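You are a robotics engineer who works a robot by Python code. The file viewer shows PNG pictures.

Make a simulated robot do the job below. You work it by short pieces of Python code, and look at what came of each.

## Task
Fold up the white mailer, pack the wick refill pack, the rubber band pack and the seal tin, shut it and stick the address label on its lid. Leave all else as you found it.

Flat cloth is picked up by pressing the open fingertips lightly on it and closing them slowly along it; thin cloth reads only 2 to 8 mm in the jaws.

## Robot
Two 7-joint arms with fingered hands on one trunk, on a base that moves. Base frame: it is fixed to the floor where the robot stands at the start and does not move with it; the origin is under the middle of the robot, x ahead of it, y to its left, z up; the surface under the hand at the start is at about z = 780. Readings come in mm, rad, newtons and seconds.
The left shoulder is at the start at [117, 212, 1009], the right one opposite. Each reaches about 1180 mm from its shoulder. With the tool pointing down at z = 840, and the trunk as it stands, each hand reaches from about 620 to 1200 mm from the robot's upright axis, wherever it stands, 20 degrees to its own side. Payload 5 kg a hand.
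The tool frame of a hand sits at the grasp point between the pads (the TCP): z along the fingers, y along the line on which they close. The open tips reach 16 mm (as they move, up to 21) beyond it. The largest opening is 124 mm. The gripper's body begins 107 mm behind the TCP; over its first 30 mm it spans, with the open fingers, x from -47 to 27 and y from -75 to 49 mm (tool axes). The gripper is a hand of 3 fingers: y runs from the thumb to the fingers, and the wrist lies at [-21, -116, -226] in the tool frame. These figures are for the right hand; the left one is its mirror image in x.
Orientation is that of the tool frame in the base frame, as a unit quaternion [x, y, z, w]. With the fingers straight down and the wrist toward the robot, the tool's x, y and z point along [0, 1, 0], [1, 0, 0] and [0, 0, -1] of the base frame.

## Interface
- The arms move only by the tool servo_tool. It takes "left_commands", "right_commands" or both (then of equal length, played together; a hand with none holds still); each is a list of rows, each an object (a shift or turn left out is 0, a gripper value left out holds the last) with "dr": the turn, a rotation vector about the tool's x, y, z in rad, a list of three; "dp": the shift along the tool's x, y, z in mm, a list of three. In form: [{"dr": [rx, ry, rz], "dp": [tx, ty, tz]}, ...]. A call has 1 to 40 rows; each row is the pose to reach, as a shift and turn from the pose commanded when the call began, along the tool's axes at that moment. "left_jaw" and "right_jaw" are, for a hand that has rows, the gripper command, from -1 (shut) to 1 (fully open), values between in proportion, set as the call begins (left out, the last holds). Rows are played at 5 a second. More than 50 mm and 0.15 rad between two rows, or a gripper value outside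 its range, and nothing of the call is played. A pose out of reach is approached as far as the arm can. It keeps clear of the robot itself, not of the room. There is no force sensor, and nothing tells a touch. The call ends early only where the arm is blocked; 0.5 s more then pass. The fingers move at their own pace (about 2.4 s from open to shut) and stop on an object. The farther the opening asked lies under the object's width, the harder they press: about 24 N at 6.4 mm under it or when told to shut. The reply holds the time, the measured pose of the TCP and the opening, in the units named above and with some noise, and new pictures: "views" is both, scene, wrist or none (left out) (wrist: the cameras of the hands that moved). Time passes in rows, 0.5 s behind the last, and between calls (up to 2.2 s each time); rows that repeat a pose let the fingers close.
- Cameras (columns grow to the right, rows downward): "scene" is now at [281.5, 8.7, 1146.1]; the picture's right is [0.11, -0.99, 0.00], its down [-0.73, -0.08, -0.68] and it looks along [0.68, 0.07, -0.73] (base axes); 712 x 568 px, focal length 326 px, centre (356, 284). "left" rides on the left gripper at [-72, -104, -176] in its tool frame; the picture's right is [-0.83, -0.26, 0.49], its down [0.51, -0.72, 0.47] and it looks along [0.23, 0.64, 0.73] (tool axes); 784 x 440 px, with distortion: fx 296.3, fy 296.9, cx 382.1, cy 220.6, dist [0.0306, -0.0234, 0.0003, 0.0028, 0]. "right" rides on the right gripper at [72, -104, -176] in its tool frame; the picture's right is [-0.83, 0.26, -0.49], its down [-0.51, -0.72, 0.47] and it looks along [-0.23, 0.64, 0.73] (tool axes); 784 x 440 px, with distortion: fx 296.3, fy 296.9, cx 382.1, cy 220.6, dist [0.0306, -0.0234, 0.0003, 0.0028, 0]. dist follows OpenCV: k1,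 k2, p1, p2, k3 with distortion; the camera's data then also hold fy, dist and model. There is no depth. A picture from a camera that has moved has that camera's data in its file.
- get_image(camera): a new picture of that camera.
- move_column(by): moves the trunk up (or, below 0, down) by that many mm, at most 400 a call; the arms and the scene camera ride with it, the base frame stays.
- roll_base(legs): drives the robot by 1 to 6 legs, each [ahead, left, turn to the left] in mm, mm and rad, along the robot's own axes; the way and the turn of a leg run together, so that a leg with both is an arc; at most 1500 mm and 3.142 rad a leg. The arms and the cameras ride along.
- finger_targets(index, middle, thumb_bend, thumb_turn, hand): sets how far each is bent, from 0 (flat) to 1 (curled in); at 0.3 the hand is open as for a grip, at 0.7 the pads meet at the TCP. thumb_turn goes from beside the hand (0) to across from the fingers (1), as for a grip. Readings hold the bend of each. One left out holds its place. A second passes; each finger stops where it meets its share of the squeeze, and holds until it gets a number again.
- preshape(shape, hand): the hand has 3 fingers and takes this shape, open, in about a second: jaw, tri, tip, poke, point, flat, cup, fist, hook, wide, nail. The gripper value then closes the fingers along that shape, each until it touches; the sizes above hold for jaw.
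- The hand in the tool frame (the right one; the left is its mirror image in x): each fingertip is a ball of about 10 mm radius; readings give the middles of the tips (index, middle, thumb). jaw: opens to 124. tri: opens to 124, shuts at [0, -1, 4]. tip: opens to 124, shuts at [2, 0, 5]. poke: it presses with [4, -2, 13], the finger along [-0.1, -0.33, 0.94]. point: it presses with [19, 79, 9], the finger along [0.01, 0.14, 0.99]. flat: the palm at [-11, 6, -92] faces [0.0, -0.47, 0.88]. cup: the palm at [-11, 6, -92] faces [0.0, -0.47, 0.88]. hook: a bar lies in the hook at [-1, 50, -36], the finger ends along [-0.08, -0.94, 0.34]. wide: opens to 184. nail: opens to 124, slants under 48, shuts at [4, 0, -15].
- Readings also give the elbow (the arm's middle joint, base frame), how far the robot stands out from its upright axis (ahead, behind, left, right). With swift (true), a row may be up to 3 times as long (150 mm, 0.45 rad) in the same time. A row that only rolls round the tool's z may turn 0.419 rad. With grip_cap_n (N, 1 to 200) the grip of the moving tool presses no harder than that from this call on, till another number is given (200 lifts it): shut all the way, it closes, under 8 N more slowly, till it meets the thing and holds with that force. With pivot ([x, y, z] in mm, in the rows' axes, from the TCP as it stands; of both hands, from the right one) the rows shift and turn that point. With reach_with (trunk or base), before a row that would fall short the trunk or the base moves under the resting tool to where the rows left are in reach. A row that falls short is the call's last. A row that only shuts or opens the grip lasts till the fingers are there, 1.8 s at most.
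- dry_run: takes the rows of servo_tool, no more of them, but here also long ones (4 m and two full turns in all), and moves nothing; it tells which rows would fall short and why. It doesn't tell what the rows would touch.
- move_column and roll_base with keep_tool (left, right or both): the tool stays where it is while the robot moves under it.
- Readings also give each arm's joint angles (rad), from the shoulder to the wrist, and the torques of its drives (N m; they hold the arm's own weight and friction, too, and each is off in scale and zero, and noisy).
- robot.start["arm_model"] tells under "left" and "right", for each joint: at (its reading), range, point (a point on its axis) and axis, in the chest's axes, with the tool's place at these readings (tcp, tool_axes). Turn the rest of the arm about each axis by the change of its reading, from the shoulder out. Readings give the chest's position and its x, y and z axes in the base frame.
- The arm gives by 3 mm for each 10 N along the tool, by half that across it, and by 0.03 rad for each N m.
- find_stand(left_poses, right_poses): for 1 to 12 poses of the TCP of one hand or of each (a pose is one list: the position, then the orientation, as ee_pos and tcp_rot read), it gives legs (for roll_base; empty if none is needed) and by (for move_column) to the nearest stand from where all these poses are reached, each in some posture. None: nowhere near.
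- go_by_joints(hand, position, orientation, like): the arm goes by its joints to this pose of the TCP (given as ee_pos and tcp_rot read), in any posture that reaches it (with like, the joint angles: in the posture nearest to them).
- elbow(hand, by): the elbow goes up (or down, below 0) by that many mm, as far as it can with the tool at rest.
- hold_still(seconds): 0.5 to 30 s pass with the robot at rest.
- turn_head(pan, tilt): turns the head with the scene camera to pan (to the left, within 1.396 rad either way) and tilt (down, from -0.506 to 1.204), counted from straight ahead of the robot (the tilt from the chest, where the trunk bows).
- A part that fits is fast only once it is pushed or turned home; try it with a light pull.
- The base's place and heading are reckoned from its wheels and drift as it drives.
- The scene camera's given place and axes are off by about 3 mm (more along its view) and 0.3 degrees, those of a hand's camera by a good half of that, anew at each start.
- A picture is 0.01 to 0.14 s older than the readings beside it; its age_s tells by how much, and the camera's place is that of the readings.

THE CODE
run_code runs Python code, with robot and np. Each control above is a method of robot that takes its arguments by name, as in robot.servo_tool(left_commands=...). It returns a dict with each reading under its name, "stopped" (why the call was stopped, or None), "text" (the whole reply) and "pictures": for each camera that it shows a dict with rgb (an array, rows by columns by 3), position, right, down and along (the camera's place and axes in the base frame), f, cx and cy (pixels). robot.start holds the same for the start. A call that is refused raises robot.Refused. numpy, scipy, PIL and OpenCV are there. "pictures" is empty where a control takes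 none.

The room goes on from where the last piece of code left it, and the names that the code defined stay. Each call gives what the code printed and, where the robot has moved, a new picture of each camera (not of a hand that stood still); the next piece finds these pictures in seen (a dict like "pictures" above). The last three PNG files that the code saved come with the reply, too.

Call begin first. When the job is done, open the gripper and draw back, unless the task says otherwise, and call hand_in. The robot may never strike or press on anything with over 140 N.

Request:
begin()

```text
The code runs in /workdir/runs/start0.
t: 0.0
left_ee_pos: [654.0, 375.6, 1046.2]
left_tcp_rot: [0.707, 0.707, 0.0, 0.001]
left_gripper_width: 123.5
left_shape: jaw
left_bend: [0.3, 0.3, 0.3, 0.97]
left_fingertips: [[-9.3, 70.4, 4.4], [15.7, 70.6, 5.2], [-0.4, -71.9, 2.0]]
left_joint angles: [1.812, 1.007, -0.283, 2.077, 1.222, -2.011, 0.641]
left_joint torques: [29.82, 11.92, 12.22, 0.76, -0.61, 1.01, 0.32]
left_elbow: [368.5, 612.3, 923.3]
right_ee_pos: [671.4, -240.5, 972.5]
right_tcp_rot: [0.708, 0.707, 0.0, 0.001]
right_gripper_width: 123.6
right_shape: jaw
right_bend: [0.3, 0.3, 0.3, 0.97]
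right_fingertips: [[9.3, 70.4, 4.0], [-16.0, 72.1, 4.7], [0.1, -71.7, 2.1]]
right_joint angles: [1.925, 0.948, -0.663, 2.208, -1.986, 1.876, -2.199]
right_joint torques: [27.58, 7.13, 12.03, 0.6, -0.57, -0.71, 0.41]
right_elbow: [407.7, -586.3, 935.4]
trunk travel left (down, up): [-200.0, 363.0]
robot x, y, heading: [2.9, -6.2, -0.003]
stands out: [767.0, 304.0, 708.0, 682.0]
chest position: [102.9, 0.0, 1022.6]
chest axes: [[0.766, 0.0, -0.6429], [0.0, 1.0, 0.0], [0.6429, 0.0, 0.766]]
head pan, tilt: [0.108, 0.819]
at 0 s; pictures: scene, right, left
```

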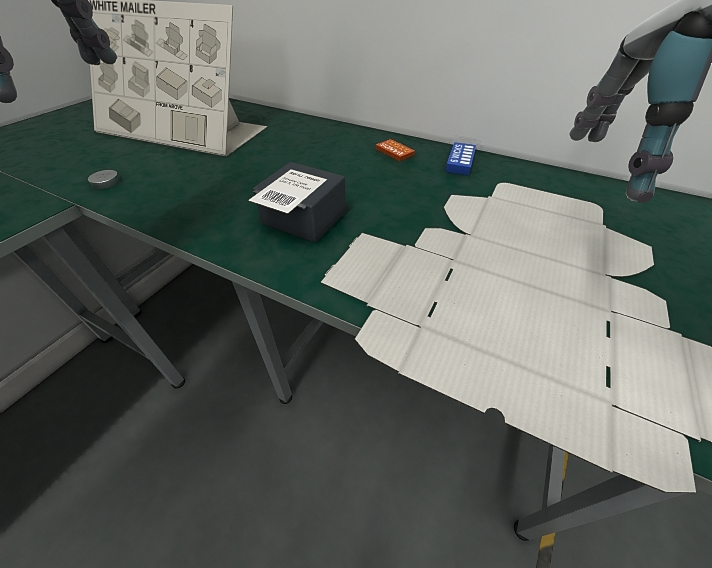

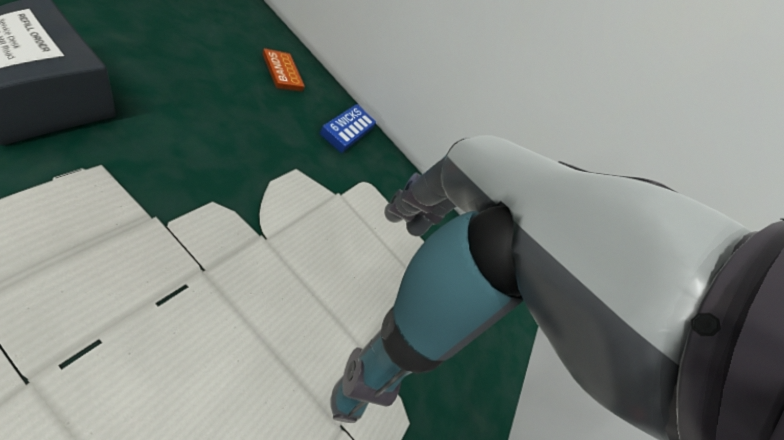

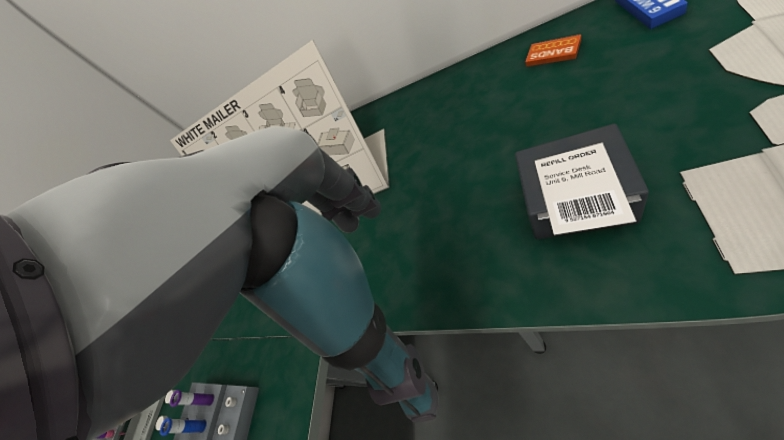

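```python
import json, numpy as np, cv2
from PIL import Image
s=robot.start
for k,v in s.items():
    if k not in('pictures','text'): print(k, v)
for k,p in s['pictures'].items():
    print(k,{a:b for a,b in p.items() if a!='rgb'})
def crop(p,box,sc,name):
    im=Image.fromarray(p['rgb']).crop(box)
    im=im.resize((int(im.width*sc),int(im.height*sc)),Image.LANCZOS); im.save(name)
crop(s['pictures']['scene'],(70,0,270,170),5,'card.png')
print([m for m in dir(robot) if not m.startswith('_')])
```

```text
stopped None
t 0.0
left_ee_pos [654.0, 375.6, 1046.2]
left_tcp_rot [0.707, 0.707, 0.0, 0.001]
left_gripper_width 123.5
left_shape jaw
left_bend [0.3, 0.3, 0.3, 0.97]
left_fingertips [[-9.3, 70.4, 4.4], [15.7, 70.6, 5.2], [-0.4, -71.9, 2.0]]
left_joint angles [1.812, 1.007, -0.283, 2.077, 1.222, -2.011, 0.641]
left_joint torques [29.82, 11.92, 12.22, 0.76, -0.61, 1.01, 0.32]
left_elbow [368.5, 612.3, 923.3]
right_ee_pos [671.4, -240.5, 972.5]
right_tcp_rot [0.708, 0.707, 0.0, 0.001]
right_gripper_width 123.6
right_shape jaw
right_bend [0.3, 0.3, 0.3, 0.97]
right_fingertips [[9.3, 70.4, 4.0], [-16.0, 72.1, 4.7], [0.1, -71.7, 2.1]]
right_joint angles [1.925, 0.948, -0.663, 2.208, -1.986, 1.876, -2.199]
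right_joint torques [27.58, 7.13, 12.03, 0.6, -0.57, -0.71, 0.41]
right_elbow [407.7, -586.3, 935.4]
trunk travel left (down, up) [-200.0, 363.0]
robot x, y, heading [2.9, -6.2, -0.003]
stands out [767.0, 304.0, 708.0, 682.0]
chest position [102.9, 0.0, 1022.6]
chest axes [[0.766, 0.0, -0.6429], [0.0, 1.0, 0.0], [0.6429, 0.0, 0.766]]
head pan, tilt [0.108, 0.819]
arm_model {'left': {'at': [1.81095, 1.00671, -0.28344, 2.07677, 1.22103, -2.0101, 0.64071], 'range': [[-1.15192, 2.96706], [-0.40143, 2.56563], [-2.56563, 2.56563], [0.03491, 2.51327], [-2.86234, 2.86234], [-2.00713, 2.00713], [-3.00197, 3.00197]], 'point': [[20.0, 127.9, 0.0], [20.0, 211.7, 0.0], [94.5, 333.0, 18.2], [268.5, 610.6, 96.3], [249.4, 558.2, 231.0], [174.2, 395.9, 472.2], [227.8, 395.9, 459.8]], 'axis': [[0.0, -1.0, 0.0], [-0.2378, 0.0, 0.9713], [-0.5194, -0.845, -0.1271], [0.8545, -0.5134, -0.0788], [0.2506, 0.5404, -0.8032], [-0.1345, -0.8022, -0.5817], [-0.9743, -0.0001, 0.2254]], 'slides': [False, False, False, False, False, False, False], 'tcp': [407.8, 374.6, 373.8], 'tool_axes': [[-0.0003, 1.0, -0.0008], [0.7663, 0.0007, 0.6424], [0.6424, -0.0004, -0.7663]]}, 'right': {'at': [1.92527, 0.94771, -0.66323, 2.20714, -1.98549, 1.87693, -2.19894], 'range': [[-1.15192, 2.96706], [-0.40143, 2.56563], [-2.56563, 2.56563], [0.03491, 2.51327], [-2.86234, 2.86234], [-2.00713, 2.00713], [-3.00197, 3.00197]], 'point': [[20.0, -128.0, 0.0], [20.0, -211.7, 0.0], [98.6, -328.3, 29.1], [288.8, -587.3, 129.7], [285.0, -494.1, 241.7], [234.5, -262.4, 425.9], [288.1, -262.4, 413.6]], 'axis': [[0.0, -1.0, 0.0], [0.3471, 0.0, -0.9378], [0.5473, -0.812, 0.2026], [-0.8138, -0.4599, 0.3552], [-0.1683, 0.7715, 0.6135], [-0.1812, 0.5876, -0.7886], [0.9746, 0.0, -0.2239]], 'slides': [False, False, False, False, False, False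, False], 'tcp': [468.3, -241.1, 327.9], 'tool_axes': [[0.0, 1.0, -0.0001], [0.7654, 0.0, 0.6436], [0.6436, -0.0001, -0.7654]]}}
scene {'position': array([ 281.5,    8.7, 1146.1]), 'right': array([ 0.1081, -0.9941,  0.    ]), 'down': array([-0.7261, -0.079 , -0.683 ]), 'along': array([ 0.679 ,  0.0738, -0.7304]), 'f': 325.7, 'cx': 356.0, 'cy': 284.0, 'age_s': 0.116}
right {'position': array([ 567.1, -168.5, 1149.5]), 'right': array([ 0.2619, -0.8301,  0.4923]), 'down': array([-0.7216, -0.5072, -0.4713]), 'along': array([ 0.6409, -0.2318, -0.7318]), 'f': 296.3, 'cx': 382.1, 'cy': 220.6, 'fy': 296.9, 'dist': array([ 0.0306, -0.0234,  0.0003,  0.0028,  0.    ]), 'model': 'radial', 'age_s': 0.087}
left {'position': array([ 549.8,  303.1, 1222.8]), 'right': array([-0.2627, -0.8299, -0.4922]), 'down': array([-0.7219,  0.5075, -0.4705]), 'along': array([ 0.6403,  0.2318, -0.7324]), 'f': 296.3, 'cx': 382.1, 'cy': 220.6, 'fy': 296.9, 'dist': array([ 0.0306, -0.0234,  0.0003,  0.0028,  0.    ]), 'model': 'radial', 'age_s': 0.102}
['Refused', 'start']
at 0 s; pictures: card.png
```

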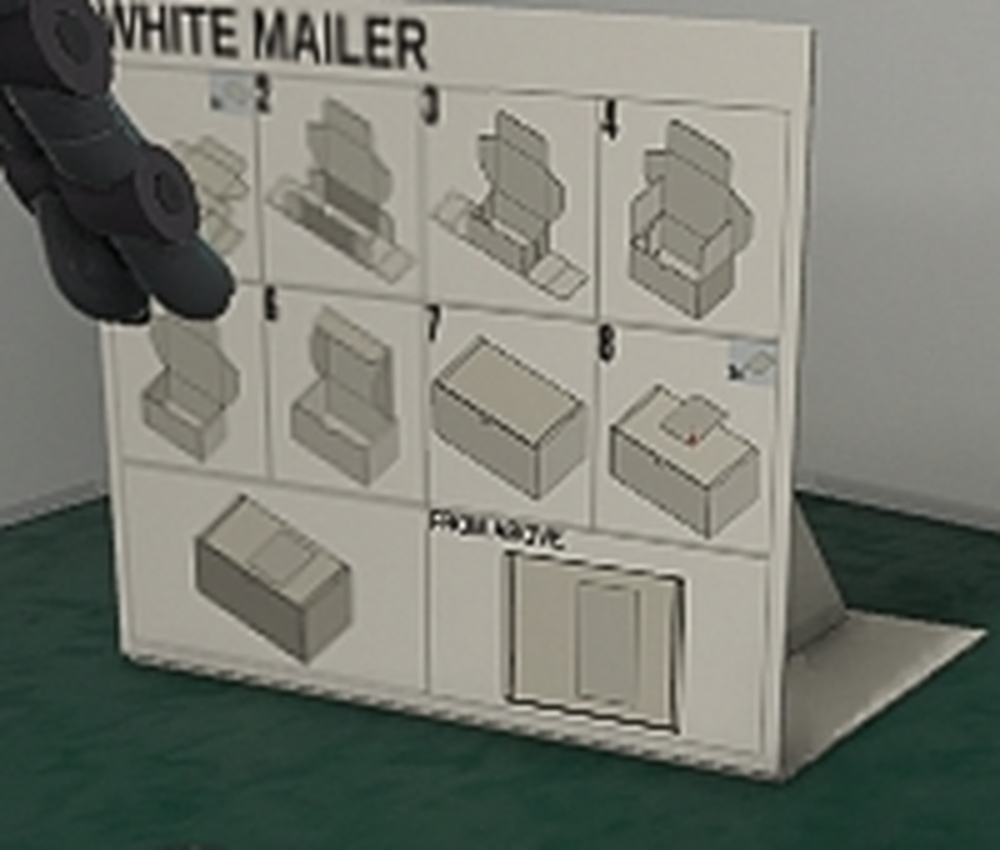

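```python
lib = r'''
import numpy as np, cv2, json
from PIL import Image, ImageDraw
from scipy.spatial.transform import Rotation as Rot, Slerp
np.set_printoptions(precision=2,suppress=True,linewidth=150)
def A(*a): return np.array(a[0] if len(a)==1 else a,float)
def unit(v): v=np.array(v,float); return v/np.linalg.norm(v)
def ray(p,u,v):
    if 'dist' in p:
        K=np.array([[p['f'],0,p['cx']],[0,p['fy'],p['cy']],[0,0,1]])
        x,y=cv2.undistortPoints(np.array([[[u,v]]],float),K,np.array(p['dist']))[0,0]
    else:
        x=(u-p['cx'])/p['f']; y=(v-p['cy'])/p['f']
    return np.array(p['position'],float), unit(x*np.array(p['right'])+y*np.array(p['down'])+np.array(p['along']))
def onz(p,u,v,z):
    o,d=ray(p,u,v); return o+d*(z-o[2])/d[2]
def onplane(p,u,v,p0,n):
    o,d=ray(p,u,v); return o+d*np.dot(A(p0)-o,n)/np.dot(d,n)
def proj(p,P):
    P=np.array(P,float); q=P-np.array(p['position'])
    z=q@np.array(p['along']); x=q@np.array(p['right'])/z; y=q@np.array(p['down'])/z
    if 'dist' in p:
        k1,k2,p1,p2,k3=p['dist']; r2=x*x+y*y; r2=np.minimum(r2,3.0); s=1+k1*r2+k2*r2*r2
        x,y=x*s+2*p1*x*y+p2*(r2+2*x*x), y*s+p1*(r2+2*y*y)+2*p2*x*y
    return np.stack([p['f']*x+p['cx'],p.get('fy',p['f'])*y+p['cy']],-1)
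def tri(*obs):
    M=np.zeros((3,3)); b=np.zeros(3); rs=[]
    for p,u,v in obs:
        o,d=ray(p,u,v); Q=np.eye(3)-np.outer(d,d); M+=Q; b+=Q@o; rs.append((o,Q))
    X=np.linalg.solve(M,b)
    return X,[round(float(np.linalg.norm(Q@(X-o))),1) for o,Q in rs]
def crop(p,box,sc,name,grid=0,pts=None,lines=None):
    im=Image.fromarray(p['rgb']).crop(box)
    im=im.resize((int(im.width*sc),int(im.height*sc)),Image.BICUBIC)
    d=ImageDraw.Draw(im)
    f=lambda uv:((uv[0]+.5-box[0])*sc,(uv[1]+.5-box[1])*sc)
    if grid:
        for u in range(-(-box[0]//grid)*grid,box[2],grid):
            x=f((u,0))[0]; d.line([(x,0),(x,8)],fill=(255,0,0)); d.text((x+2,8),str(u),fill=(255,0,0))
        for v in range(-(-box[1]//grid)*grid,box[3],grid):
            y=f((0,v))[1]; d.line([(0,y),(8,y)],fill=(255,0,0)); d.text((10,y-5),str(v),fill=(255,0,0))
    if pts is not None:
        for P in pts:
            x,y=f(proj(p,P)); d.ellipse([x-2,y-2,x+2,y+2],outline=(255,0,255))
    if lines is not None:
        for L in lines:
            L=np.array(L,float)
            for a,b in zip(L[:-1],L[1:]):
                d.line([f(proj(p,a+(b-a)*t)) for t in np.linspace(0,1,8)],fill=(255,0,0))
    im.save(name); return im
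def ortho(p,o,ex,ey,xr,yr,sc,name=None,grid=20,gain=None):
    # picture: columns along ex, rows along -ey
    xs=np.arange(xr[0],xr[1],1/sc); ys=np.arange(yr[1],yr[0],-1/sc)
    X,Y=np.meshgrid(xs,ys); P=A(o)+X[...,None]*A(ex)+Y[...,None]*A(ey)
    uv=proj(p,P).astype(np.float32)
    bad=((P-p['position'])@np.array(p['along']))<10; uv[bad]=-10
    img=cv2.remap(p['rgb'],uv[...,0],uv[...,1],cv2.INTER_CUBIC)
    if gain: img=np.clip((img.astype(float)-gain[0])*255/(gain[1]-gain[0]),0,255).astype(np.uint8)
    im=Image.fromarray(img); d=ImageDraw.Draw(im)
    if grid:
        for x in range(int(-(-xr[0]//grid)*grid),int(xr[1]),grid):
            u=(x-xr[0])*sc; d.text((u+2,2),str(x),fill=(255,60,60))
            for y in range(int(-(-yr[0]//grid)*grid),int(yr[1]),grid):
                v=(yr[1]-y)*sc; d.line([(u-2,v),(u+2,v)],fill=(255,0,0)); d.line([(u,v-2),(u,v+2)],fill=(255,0,0))
        for y in range(int(-(-yr[0]//grid)*grid),int(yr[1]),grid):
            d.text((2,(yr[1]-y)*sc-10),str(y),fill=(255,60,60))
    if name: im.save(name)
    return im
'''
open('lib0.py','w').write(lib); exec(lib)
S0=robot.start['pictures']
sc=S0['scene']
for n,uv in dict(cardL=(95,133),cardR=(226,156),tin=(103,181),bands=(395,152),wick=(461,160),e1=(321,281),e2=(356,340),e3=(696,492),slot1=(449,274),slot2=(433,309),slot3=(608,329),slot4=(608,377),tuck1=(497,184),tuck2=(603,207),edge1=(80,208),edge2=(358,328)).items():
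    print(n,onz(sc,*uv,780))
print(tri((S0['scene'],449,274),(S0['right'],172,295)))
print(tri((S0['scene'],433,309),(S0['right'],81,354)))
print(tri((S0['scene'],395,148),(S0['right'],284,68),(S0['left'],554,49)))
r=robot.turn_head(pan=-0.45,tilt=0.82)
P1=r['pictures']['scene']; Image.fromarray(P1['rgb']).save('h1.png')
r=robot.turn_head(pan=0.9,tilt=0.6)
P2=r['pictures']['scene']; Image.fromarray(P2['rgb']).save('h2.png')
r=robot.turn_head(pan=-0.3,tilt=0.7)
```

```text
cardL [1103.52  811.29  780.  ]
cardR [1011.52  406.22  780.  ]
tin [868.4  628.58 780.  ]
bands [1077.49   -1.97  780.  ]
wick [1052.27 -159.89  780.  ]
e1 [622.3  100.39 780.  ]
e2 [520.79  34.7  780.  ]
e3 [ 384.48 -309.64  780.  ]
slot1 [659.33 -98.45 780.  ]
slot2 [584.93 -69.53 780.  ]
slot3 [ 575.49 -304.8   780.  ]
slot4 [ 501.18 -275.31  780.  ]
tuck1 [ 948.55 -224.94  780.  ]
tuck2 [ 881.64 -416.91  780.  ]
edge1 [766.72 607.92 780.  ]
edge2 [540.31  34.08 780.  ]
(array([651.85, -97.82, 786.09]), [1.5, 1.5])
(array([579.74, -69.42, 785.19]), [1.3, 1.3])
(array([1070.52,   -2.87,  793.09]), [1.9, 1.2, 0.8])
at 5 s; pictures: scene, h1.png, h2.png
```

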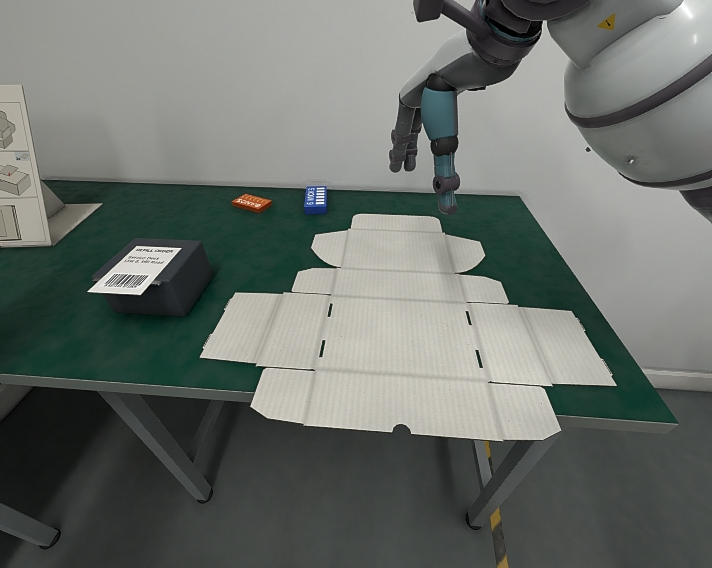

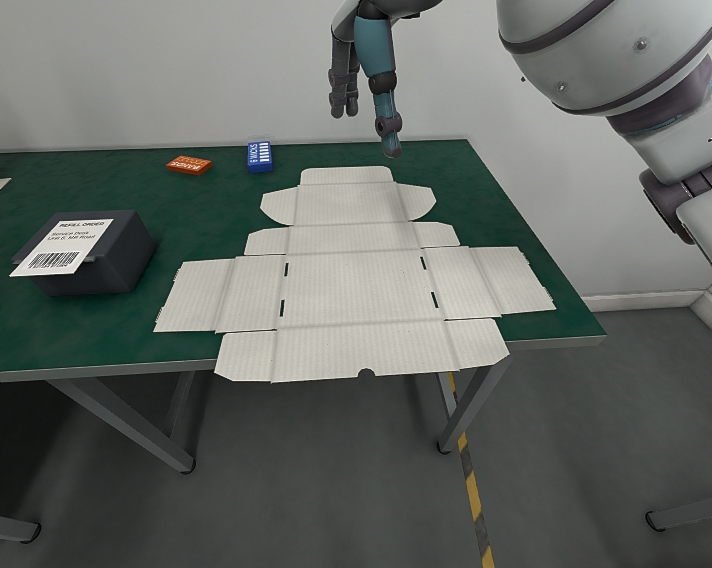

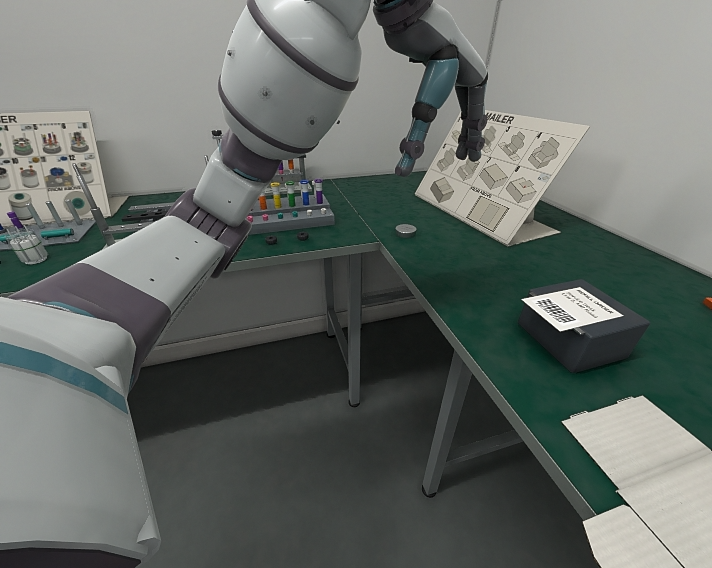

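```python
lib = r'''
ST={'last':None,'cmd':{}}
def upd(r):
    ST['last']=r; return r
def pose(h,r=None):
    r=r or ST['last']
    return A(r[h+'_ee_pos']), Rot.from_quat(r[h+'_tcp_rot']).as_matrix()
def tips(h,r=None):
    r=r or ST['last']; p,R=pose(h,r)
    return p+A(r[h+'_fingertips'])@R.T
def Rzy(z,y):
    z=unit(z); y=A(y); y=unit(y-z*(y@z)); return np.stack([np.cross(y,z),y,z],1)
def Rzx(z,x):
    z=unit(z); x=A(x); x=unit(x-z*(x@z)); return np.stack([x,np.cross(z,x),z],1)
def rot(ax,deg): return Rot.from_rotvec(unit(ax)*np.radians(deg)).as_matrix()
def quat(R): return [float(x) for x in Rot.from_matrix(R).as_quat()]
def ang(Ra,Rb): return float(np.linalg.norm(Rot.from_matrix(Ra.T@Rb).as_rotvec()))
def interp(p0,R0,wps,step,rstep):
    out=[]
    for w in wps:
        p1,R1=A(w[0]),(w[1] if w[1] is not None else R0)
        st=w[2] if len(w)>2 else step
        rv=Rot.from_matrix(R0.T@R1).as_rotvec()
        n=max(1,int(np.ceil(max(np.linalg.norm(p1-p0)/st,np.linalg.norm(rv)/rstep)-1e-6)))
        for i in range(1,n+1):
            out.append((p0+(p1-p0)*i/n,R0@Rot.from_rotvec(rv*i/n).as_matrix()))
        p0,R0=p1,R1
    return out
def torows(p0,R0,ps):
    return [{'dp':[float(x) for x in R0.T@(p-p0)],'dr':[float(x) for x in Rot.from_matrix(R0.T@R).as_rotvec()]} for p,R in ps]
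def base(h,track):
    if track and h in ST['cmd']: return ST['cmd'][h]
    return pose(h)
def go(left=None,right=None,step=35,rstep=0.12,track=False,lj=None,rj=None,views='none',quiet=False,**kw):
    W={h:w for h,w in(('left',left),('right',right)) if w is not None}
    B={h:base(h,track if not isinstance(track,str) else track==h) for h in W}
    PS={h:interp(*B[h],W[h],step,rstep) for h in W}
    n=max(len(v) for v in PS.values())
    for h in PS: PS[h]+= [PS[h][-1]]*(n-len(PS[h]))
    i=0; first=True
    while i<n:
        k=min(40,n-i)
        # keep turn under pi
        a={}
        for h in W:
            for j in range(k):
                if ang(B[h][1],PS[h][i+j][1])>2.6: k=j; break
        for h in W:
            a[h+'_commands']=torows(*B[h],PS[h][i:i+k])
        if first:
            if lj is not None: a['left_jaw']=float(lj)
            if rj is not None: a['right_jaw']=float(rj)
        first=False
        r=upd(robot.servo_tool(views=views if i+k>=n else 'none',**a,**kw))
        for h in W: B[h]=PS[h][i+k-1]; ST['cmd'][h]=B[h]
        i+=k
        if r['stopped']:
            print('STOPPED:',r['stopped'])
            for h in W: ST['cmd'].pop(h,None)
            break
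    if not quiet:
        for h in W:
            p,R=pose(h); pt,Rt=PS[h][-1]
            print(h,'at',p,'err',p-pt,'aerr %.3f'%ang(R,Rt),'w',r[h+'_gripper_width'],'t',r['t'])
    return r
def dry(h,wps):
    p0,R0=pose(h)
    r=robot.dry_run(**{h+'_commands':torows(p0,R0,[(A(w[0]),w[1]) for w in wps])})
    return r['text']
CAM={'left':(A(-72,-104,-176),A(-.83,-.26,.49),A(.51,-.72,.47),A(.23,.64,.73)),'right':(A(72,-104,-176),A(-.83,.26,-.49),A(-.51,-.72,.47),A(-.23,.64,.73))}
def pic(c):
    r=robot.get_image(camera=c); return r['pictures'][c]
def save(p,n): Image.fromarray(p['rgb']).save(n)
'''
open('lib1.py','w').write(lib); exec(lib)
r=upd(robot.hold_still(seconds=0.5))
print(r['text'])
print(tri((S0['scene'],232,6),(P2,590,125)))
print(tri((S0['scene'],226,156),(P2,508,246)))
print(tri((S0['scene'],95,133),(P2,415,196)))
print(tri((S0['scene'],103,177),(P2,405,228)))
```

```text
t: 5.6
left_ee_pos: [654.0, 375.6, 1046.2]
left_tcp_rot: [0.707, 0.707, 0.0, 0.001]
left_gripper_width: 123.5
left_shape: jaw
left_bend: [0.3, 0.3, 0.3, 0.97]
left_fingertips: [[-9.3, 70.4, 4.4], [15.7, 70.6, 5.2], [-0.4, -71.9, 2.0]]
left_joint angles: [1.812, 1.007, -0.283, 2.077, 1.222, -2.011, 0.641]
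left_joint torques: [29.6, 12.92, 11.88, 0.23, -0.64, 1.04, 0.34]
left_elbow: [368.5, 612.3, 923.3]
right_ee_pos: [671.4, -240.5, 972.5]
right_tcp_rot: [0.708, 0.707, 0.0, 0.001]
right_gripper_width: 123.6
right_shape: jaw
right_bend: [0.3, 0.3, 0.3, 0.97]
right_fingertips: [[9.3, 70.4, 4.0], [-16.0, 72.1, 4.7], [0.1, -71.7, 2.1]]
right_joint angles: [1.925, 0.948, -0.663, 2.208, -1.986, 1.876, -2.199]
right_joint torques: [27.14, 7.56, 11.89, -0.21, -0.6, -0.67, 0.46]
right_elbow: [407.7, -586.3, 935.4]
trunk travel left (down, up): [-200.0, 363.0]
robot x, y, heading: [2.9, -6.2, -0.003]
stands out: [767.0, 304.0, 708.0, 682.0]
chest position: [102.9, 0.0, 1022.6]
chest axes: [[0.766, 0.0, -0.6429], [0.0, 1.0, 0.0], [0.6429, 0.0, 0.766]]
head pan, tilt: [-0.302, 0.7]
(array([1148.3 ,  366.48, 1046.26]), [1.8, 1.8])
(array([983.83, 391.2 , 793.69]), [0.2, 0.2])
(array([1048.4 ,  757.95,  803.63]), [0.8, 0.8])
(array([885.77, 640.88, 779.13]), [0.1, 0.1])
at 6 s; pictures: scene
```

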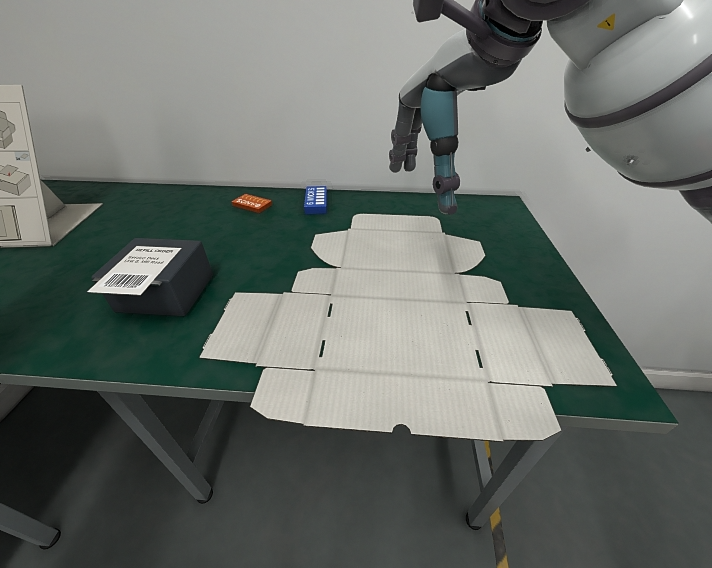

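```python
def look(h,target,dist,dirw,px=(540,200),up=(0,0,1)):
    c,ri,dn,al=CAM[h]
    d=unit(al+ri*(px[0]-382)/296+dn*(px[1]-220)/296)
    Rt=Rzy(d,-dn); Rw=Rzy(dirw,up); R=Rw@Rt.T
    cp=A(target)-unit(dirw)*dist
    return cp-R@c,R
p,R=look('left',(1100,580,930),380,(0.8,-0.1,-0.6),px=(540,190))
print(p,R)
print(dry('left',[(p,R)]))
```

```text
[918.32 703.74 998.76] [[-0.37  0.87  0.32]
 [ 0.89  0.43 -0.13]
 [-0.25  0.24 -0.94]]
every row is in reach
left fingertips at the last pose, as now bent (base frame): [[985.0, 725.0, 1014.0], [976.0, 747.0, 1007.0], [857.0, 672.0, 980.0]]
at 6 s; pictures: scene
```

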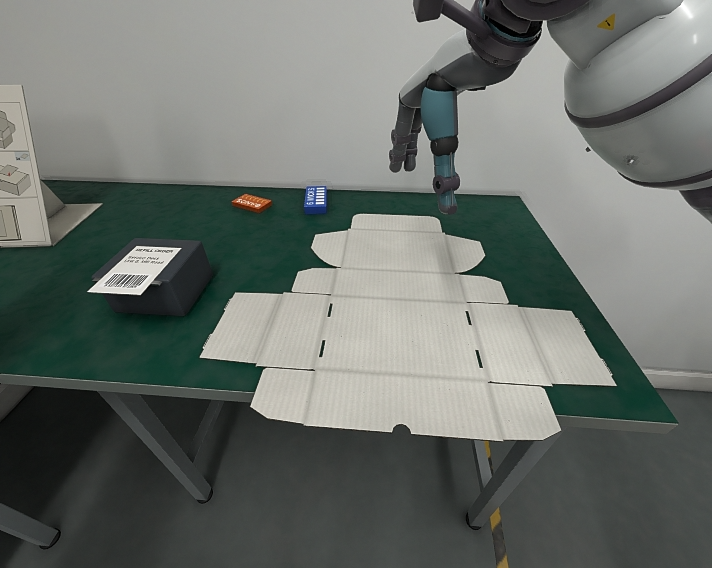

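```python
r=go(left=[(p,R)],views='wrist')
L1=r['pictures']['left']
crop(L1,(330,20,784,400),3,'card.png')
```

```text
left at [919.4 701.9 996.2] err [ 1.08 -1.84 -2.56] aerr 0.005 w 123.7 t 8.6
at 9 s; pictures: scene, left, card.png
```

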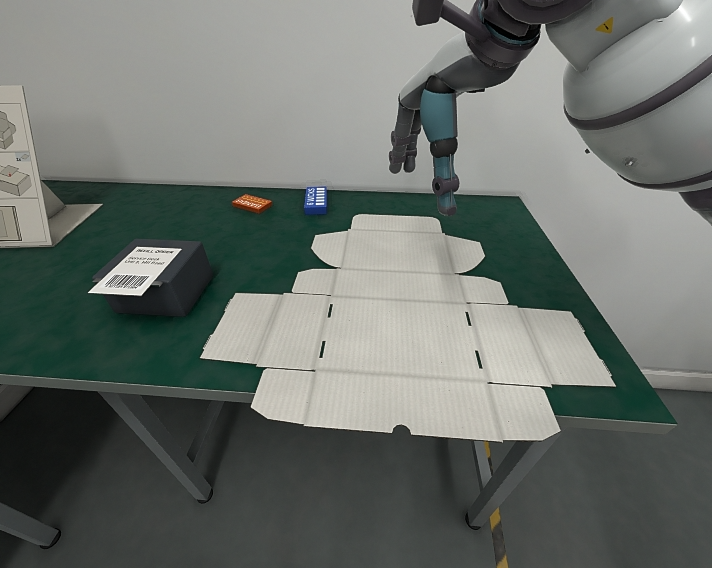

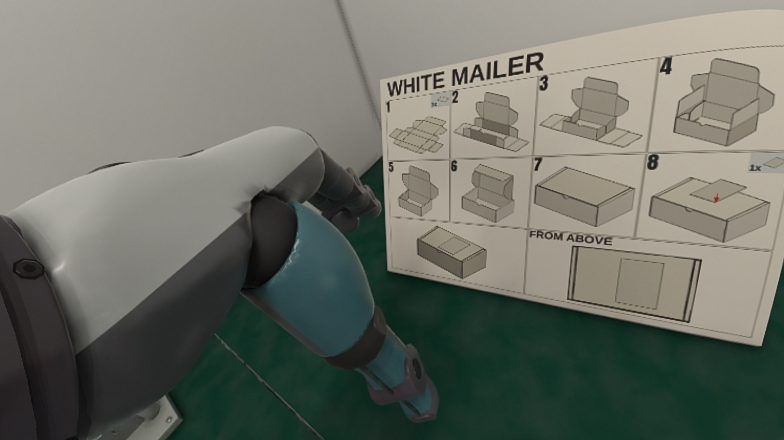

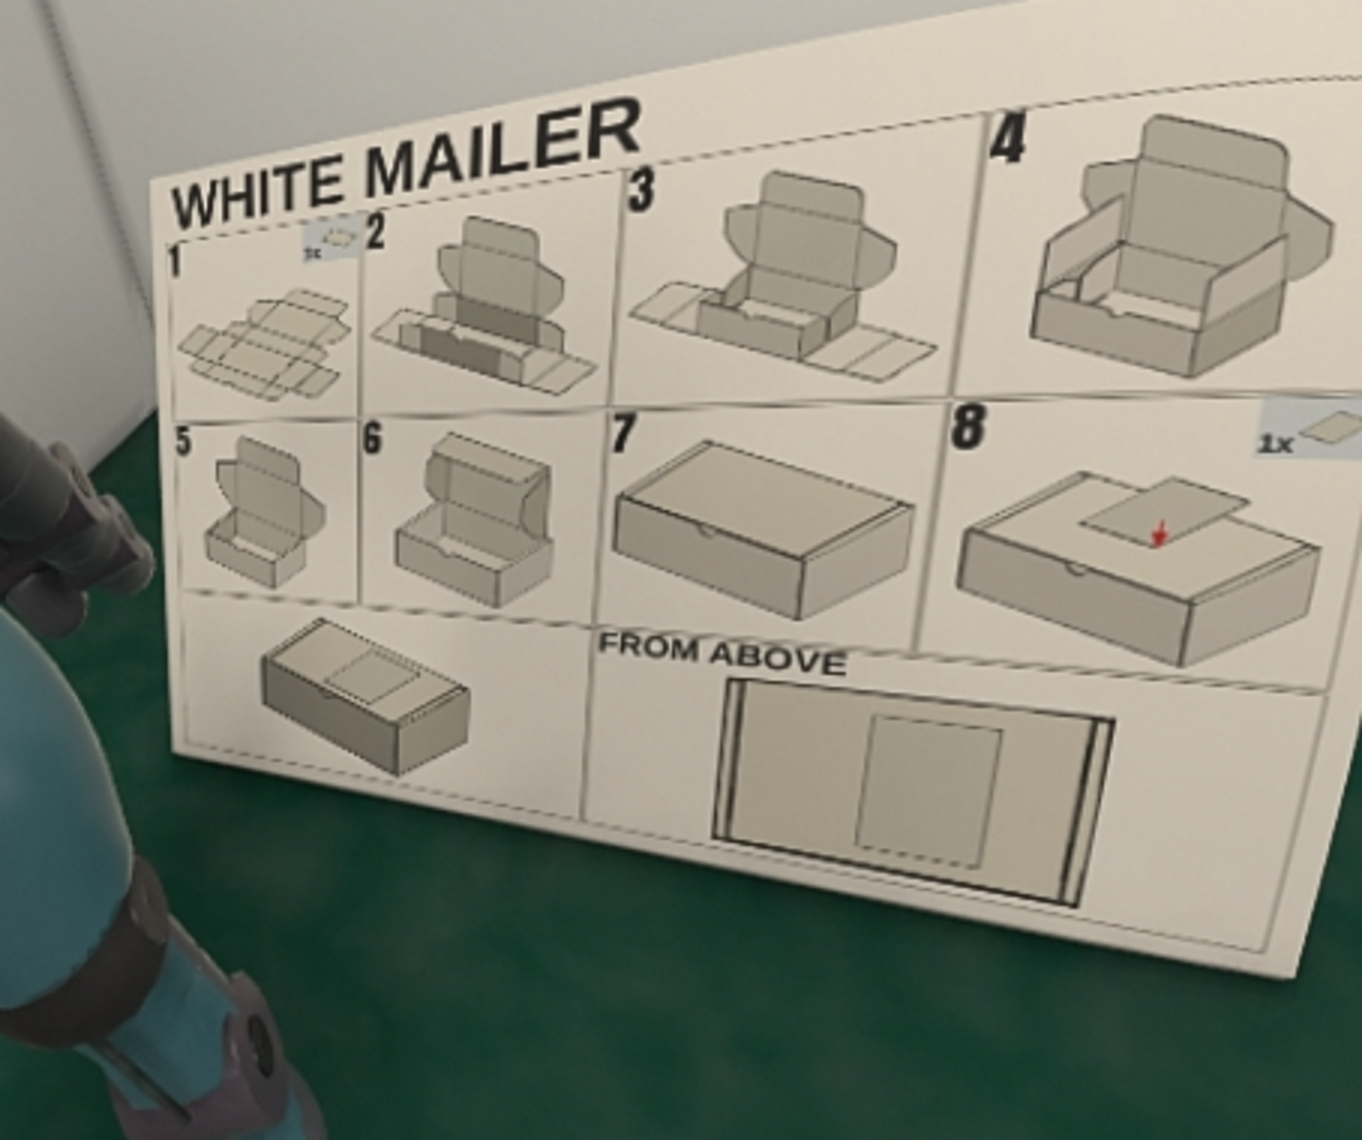

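```python
DOWN=Rzy((0,0,-1),(1,0,0))
r=go(left=[((700,400,1060),DOWN)])
P3=pic('scene')
th=np.radians(-21)
ey=A(np.cos(th),np.sin(th),0); ex=A(np.sin(th),-np.cos(th),0)
ortho(P3,(580,-190,783),ex,ey,(-420,450),(-220,620),1.4,'o.png',grid=50)
```

```text
left at [ 702.   399.3 1062.8] err [ 2.  -0.7  2.8] aerr 0.011 w 123.7 t 11.7
at 12 s; pictures: scene, left, o.png
```

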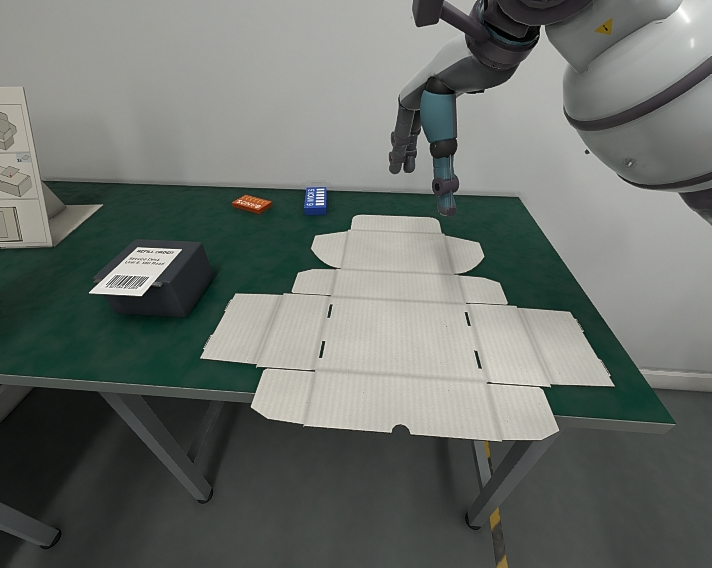

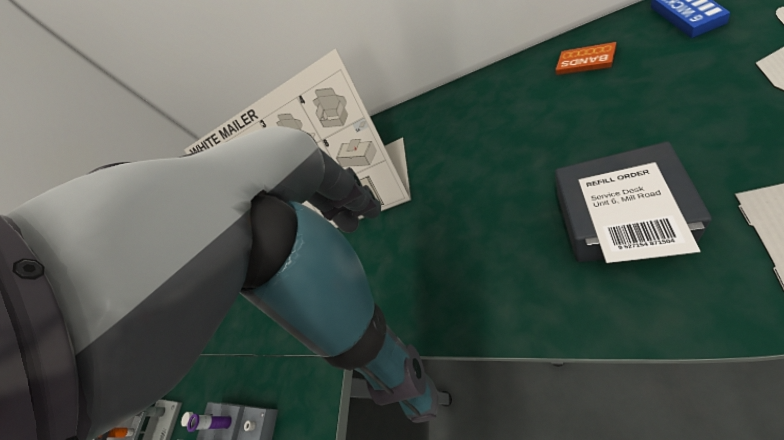

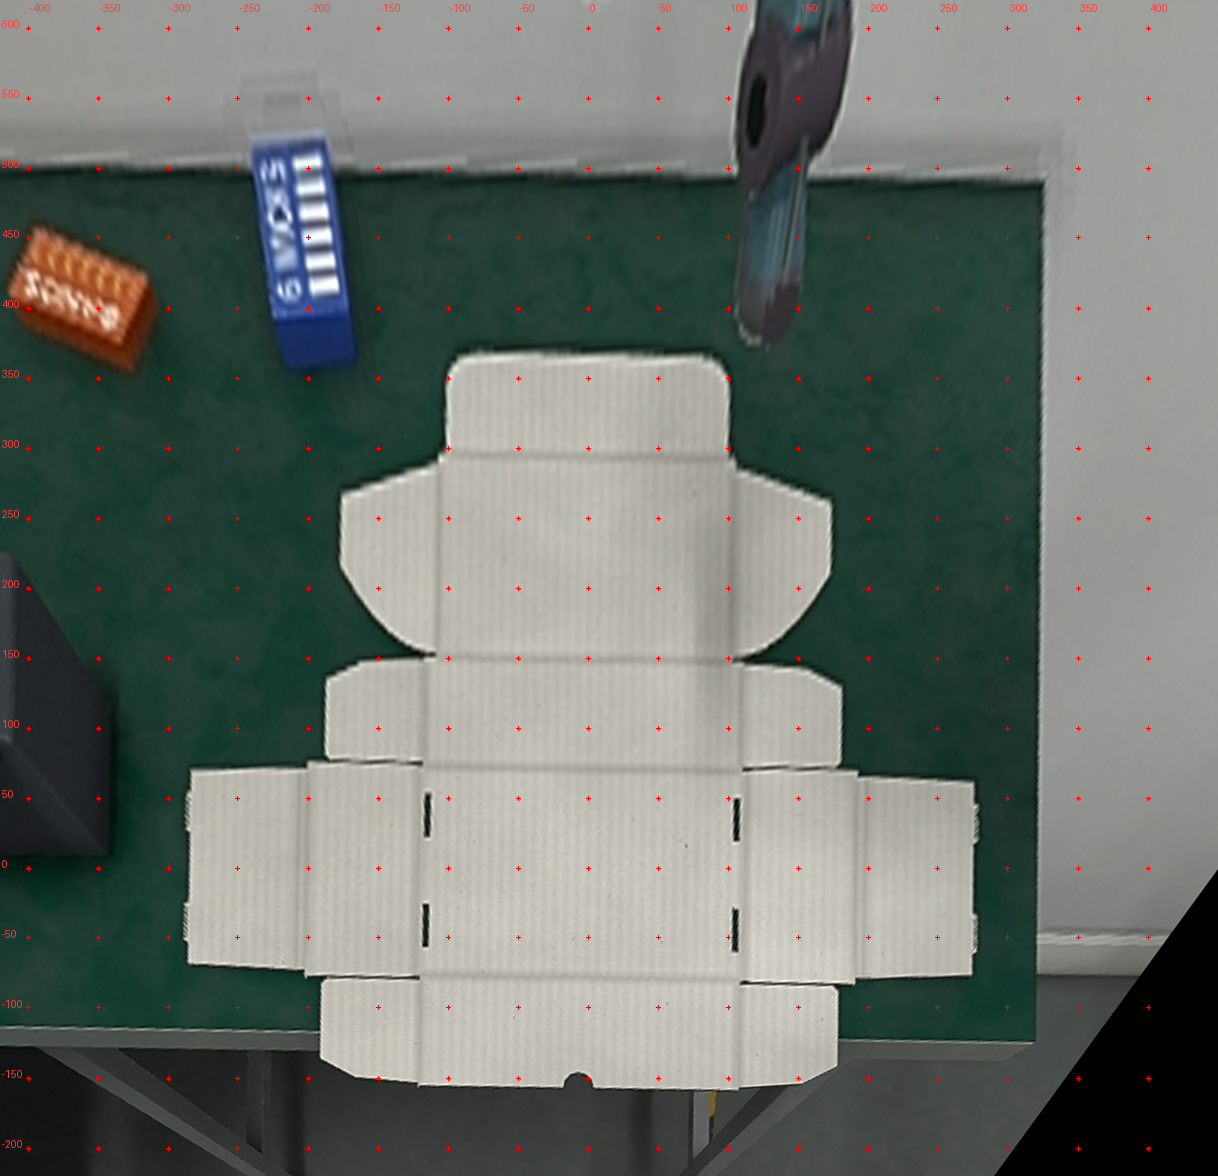

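```python
r=upd(robot.roll_base(legs=[[-110,0,0],[0,0,np.radians(-21.5)]]))
print(r['text'])
r=upd(robot.turn_head(pan=0.0,tilt=0.7))
```

```text
t: 14.4
left_ee_pos: [688.4, 114.1, 1063.7]
left_tcp_rot: [0.824, 0.566, 0.003, 0.0]
left_gripper_width: 123.7
left_shape: jaw
left_bend: [0.3, 0.3, 0.3, 0.97]
left_fingertips: [[-9.3, 70.4, 4.4], [15.8, 71.7, 5.2], [-0.4, -71.9, 2.0]]
left_joint angles: [2.011, 1.115, -0.578, 1.937, 1.276, -1.824, 0.6]
left_joint torques: [30.4, 7.6, 14.84, -0.04, -0.69, 0.94, 0.4]
left_elbow: [444.0, 463.6, 983.1]
right_ee_pos: [426.8, -470.0, 971.8]
right_tcp_rot: [0.826, 0.563, 0.001, 0.001]
right_gripper_width: 123.6
right_shape: jaw
right_bend: [0.3, 0.3, 0.3, 0.97]
right_fingertips: [[9.3, 70.4, 4.0], [-16.0, 72.1, 4.7], [0.1, -71.7, 2.1]]
right_joint angles: [1.918, 0.949, -0.665, 2.208, -1.99, 1.871, -2.199]
right_joint torques: [28.36, 7.92, 13.32, -0.07, -0.48, -0.69, 0.32]
right_elbow: [53.3, -695.6, 934.3]
trunk travel left (down, up): [-203.0, 361.0]
robot x, y, heading: [-108.3, 3.0, -0.375]
stands out: [796.0, 304.0, 727.0, 682.0]
chest position: [-14.0, -37.0, 1025.6]
chest axes: [[0.7144, -0.2805, -0.6411], [0.3658, 0.9307, 0.0003], [0.5966, -0.2347, 0.7675]]
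head pan, tilt: [-0.302, 0.7]
at 16 s; pictures: scene, right, left
```

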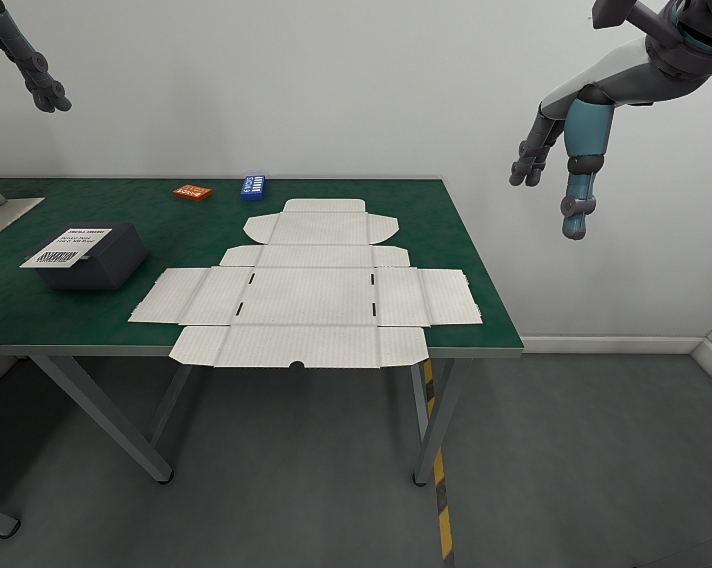

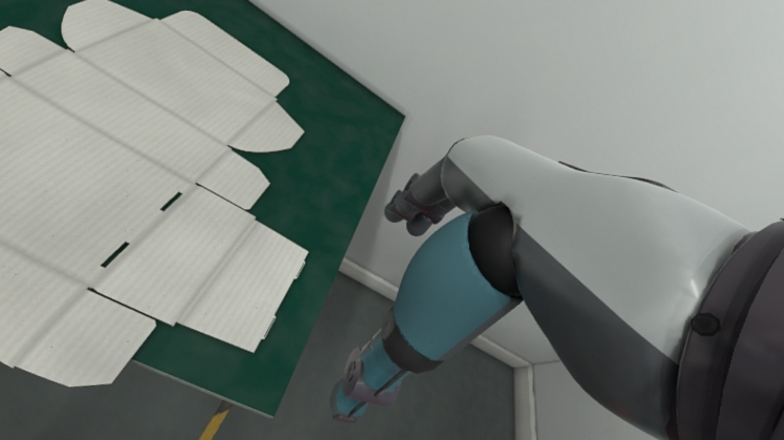

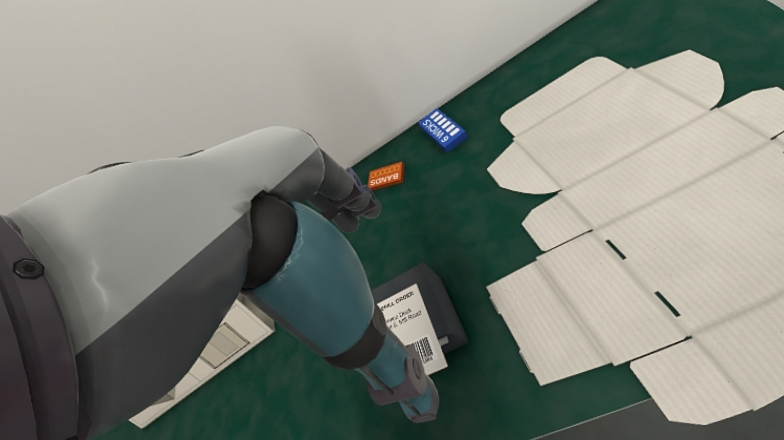

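```python
r=upd(robot.roll_base(legs=[[0,70,0]]))
print(r['robot x, y, heading'])
Ps,Pl,Pr=pic('scene'),pic('left'),pic('right')
th=np.radians(-21.7)
ey=A(np.cos(th),np.sin(th),0); ex=A(np.sin(th),-np.cos(th),0)
for p,n in((Ps,'s'),(Pl,'l'),(Pr,'r')):
    ortho(p,(579,-184,783),ex,ey,(-330,350),(-200,400),1.6,'o%s.png'%n,grid=50)
```

```text
[-88.9, 68.6, -0.371]
at 17 s; pictures: scene, right, left, os.png, ol.png, or.png
```

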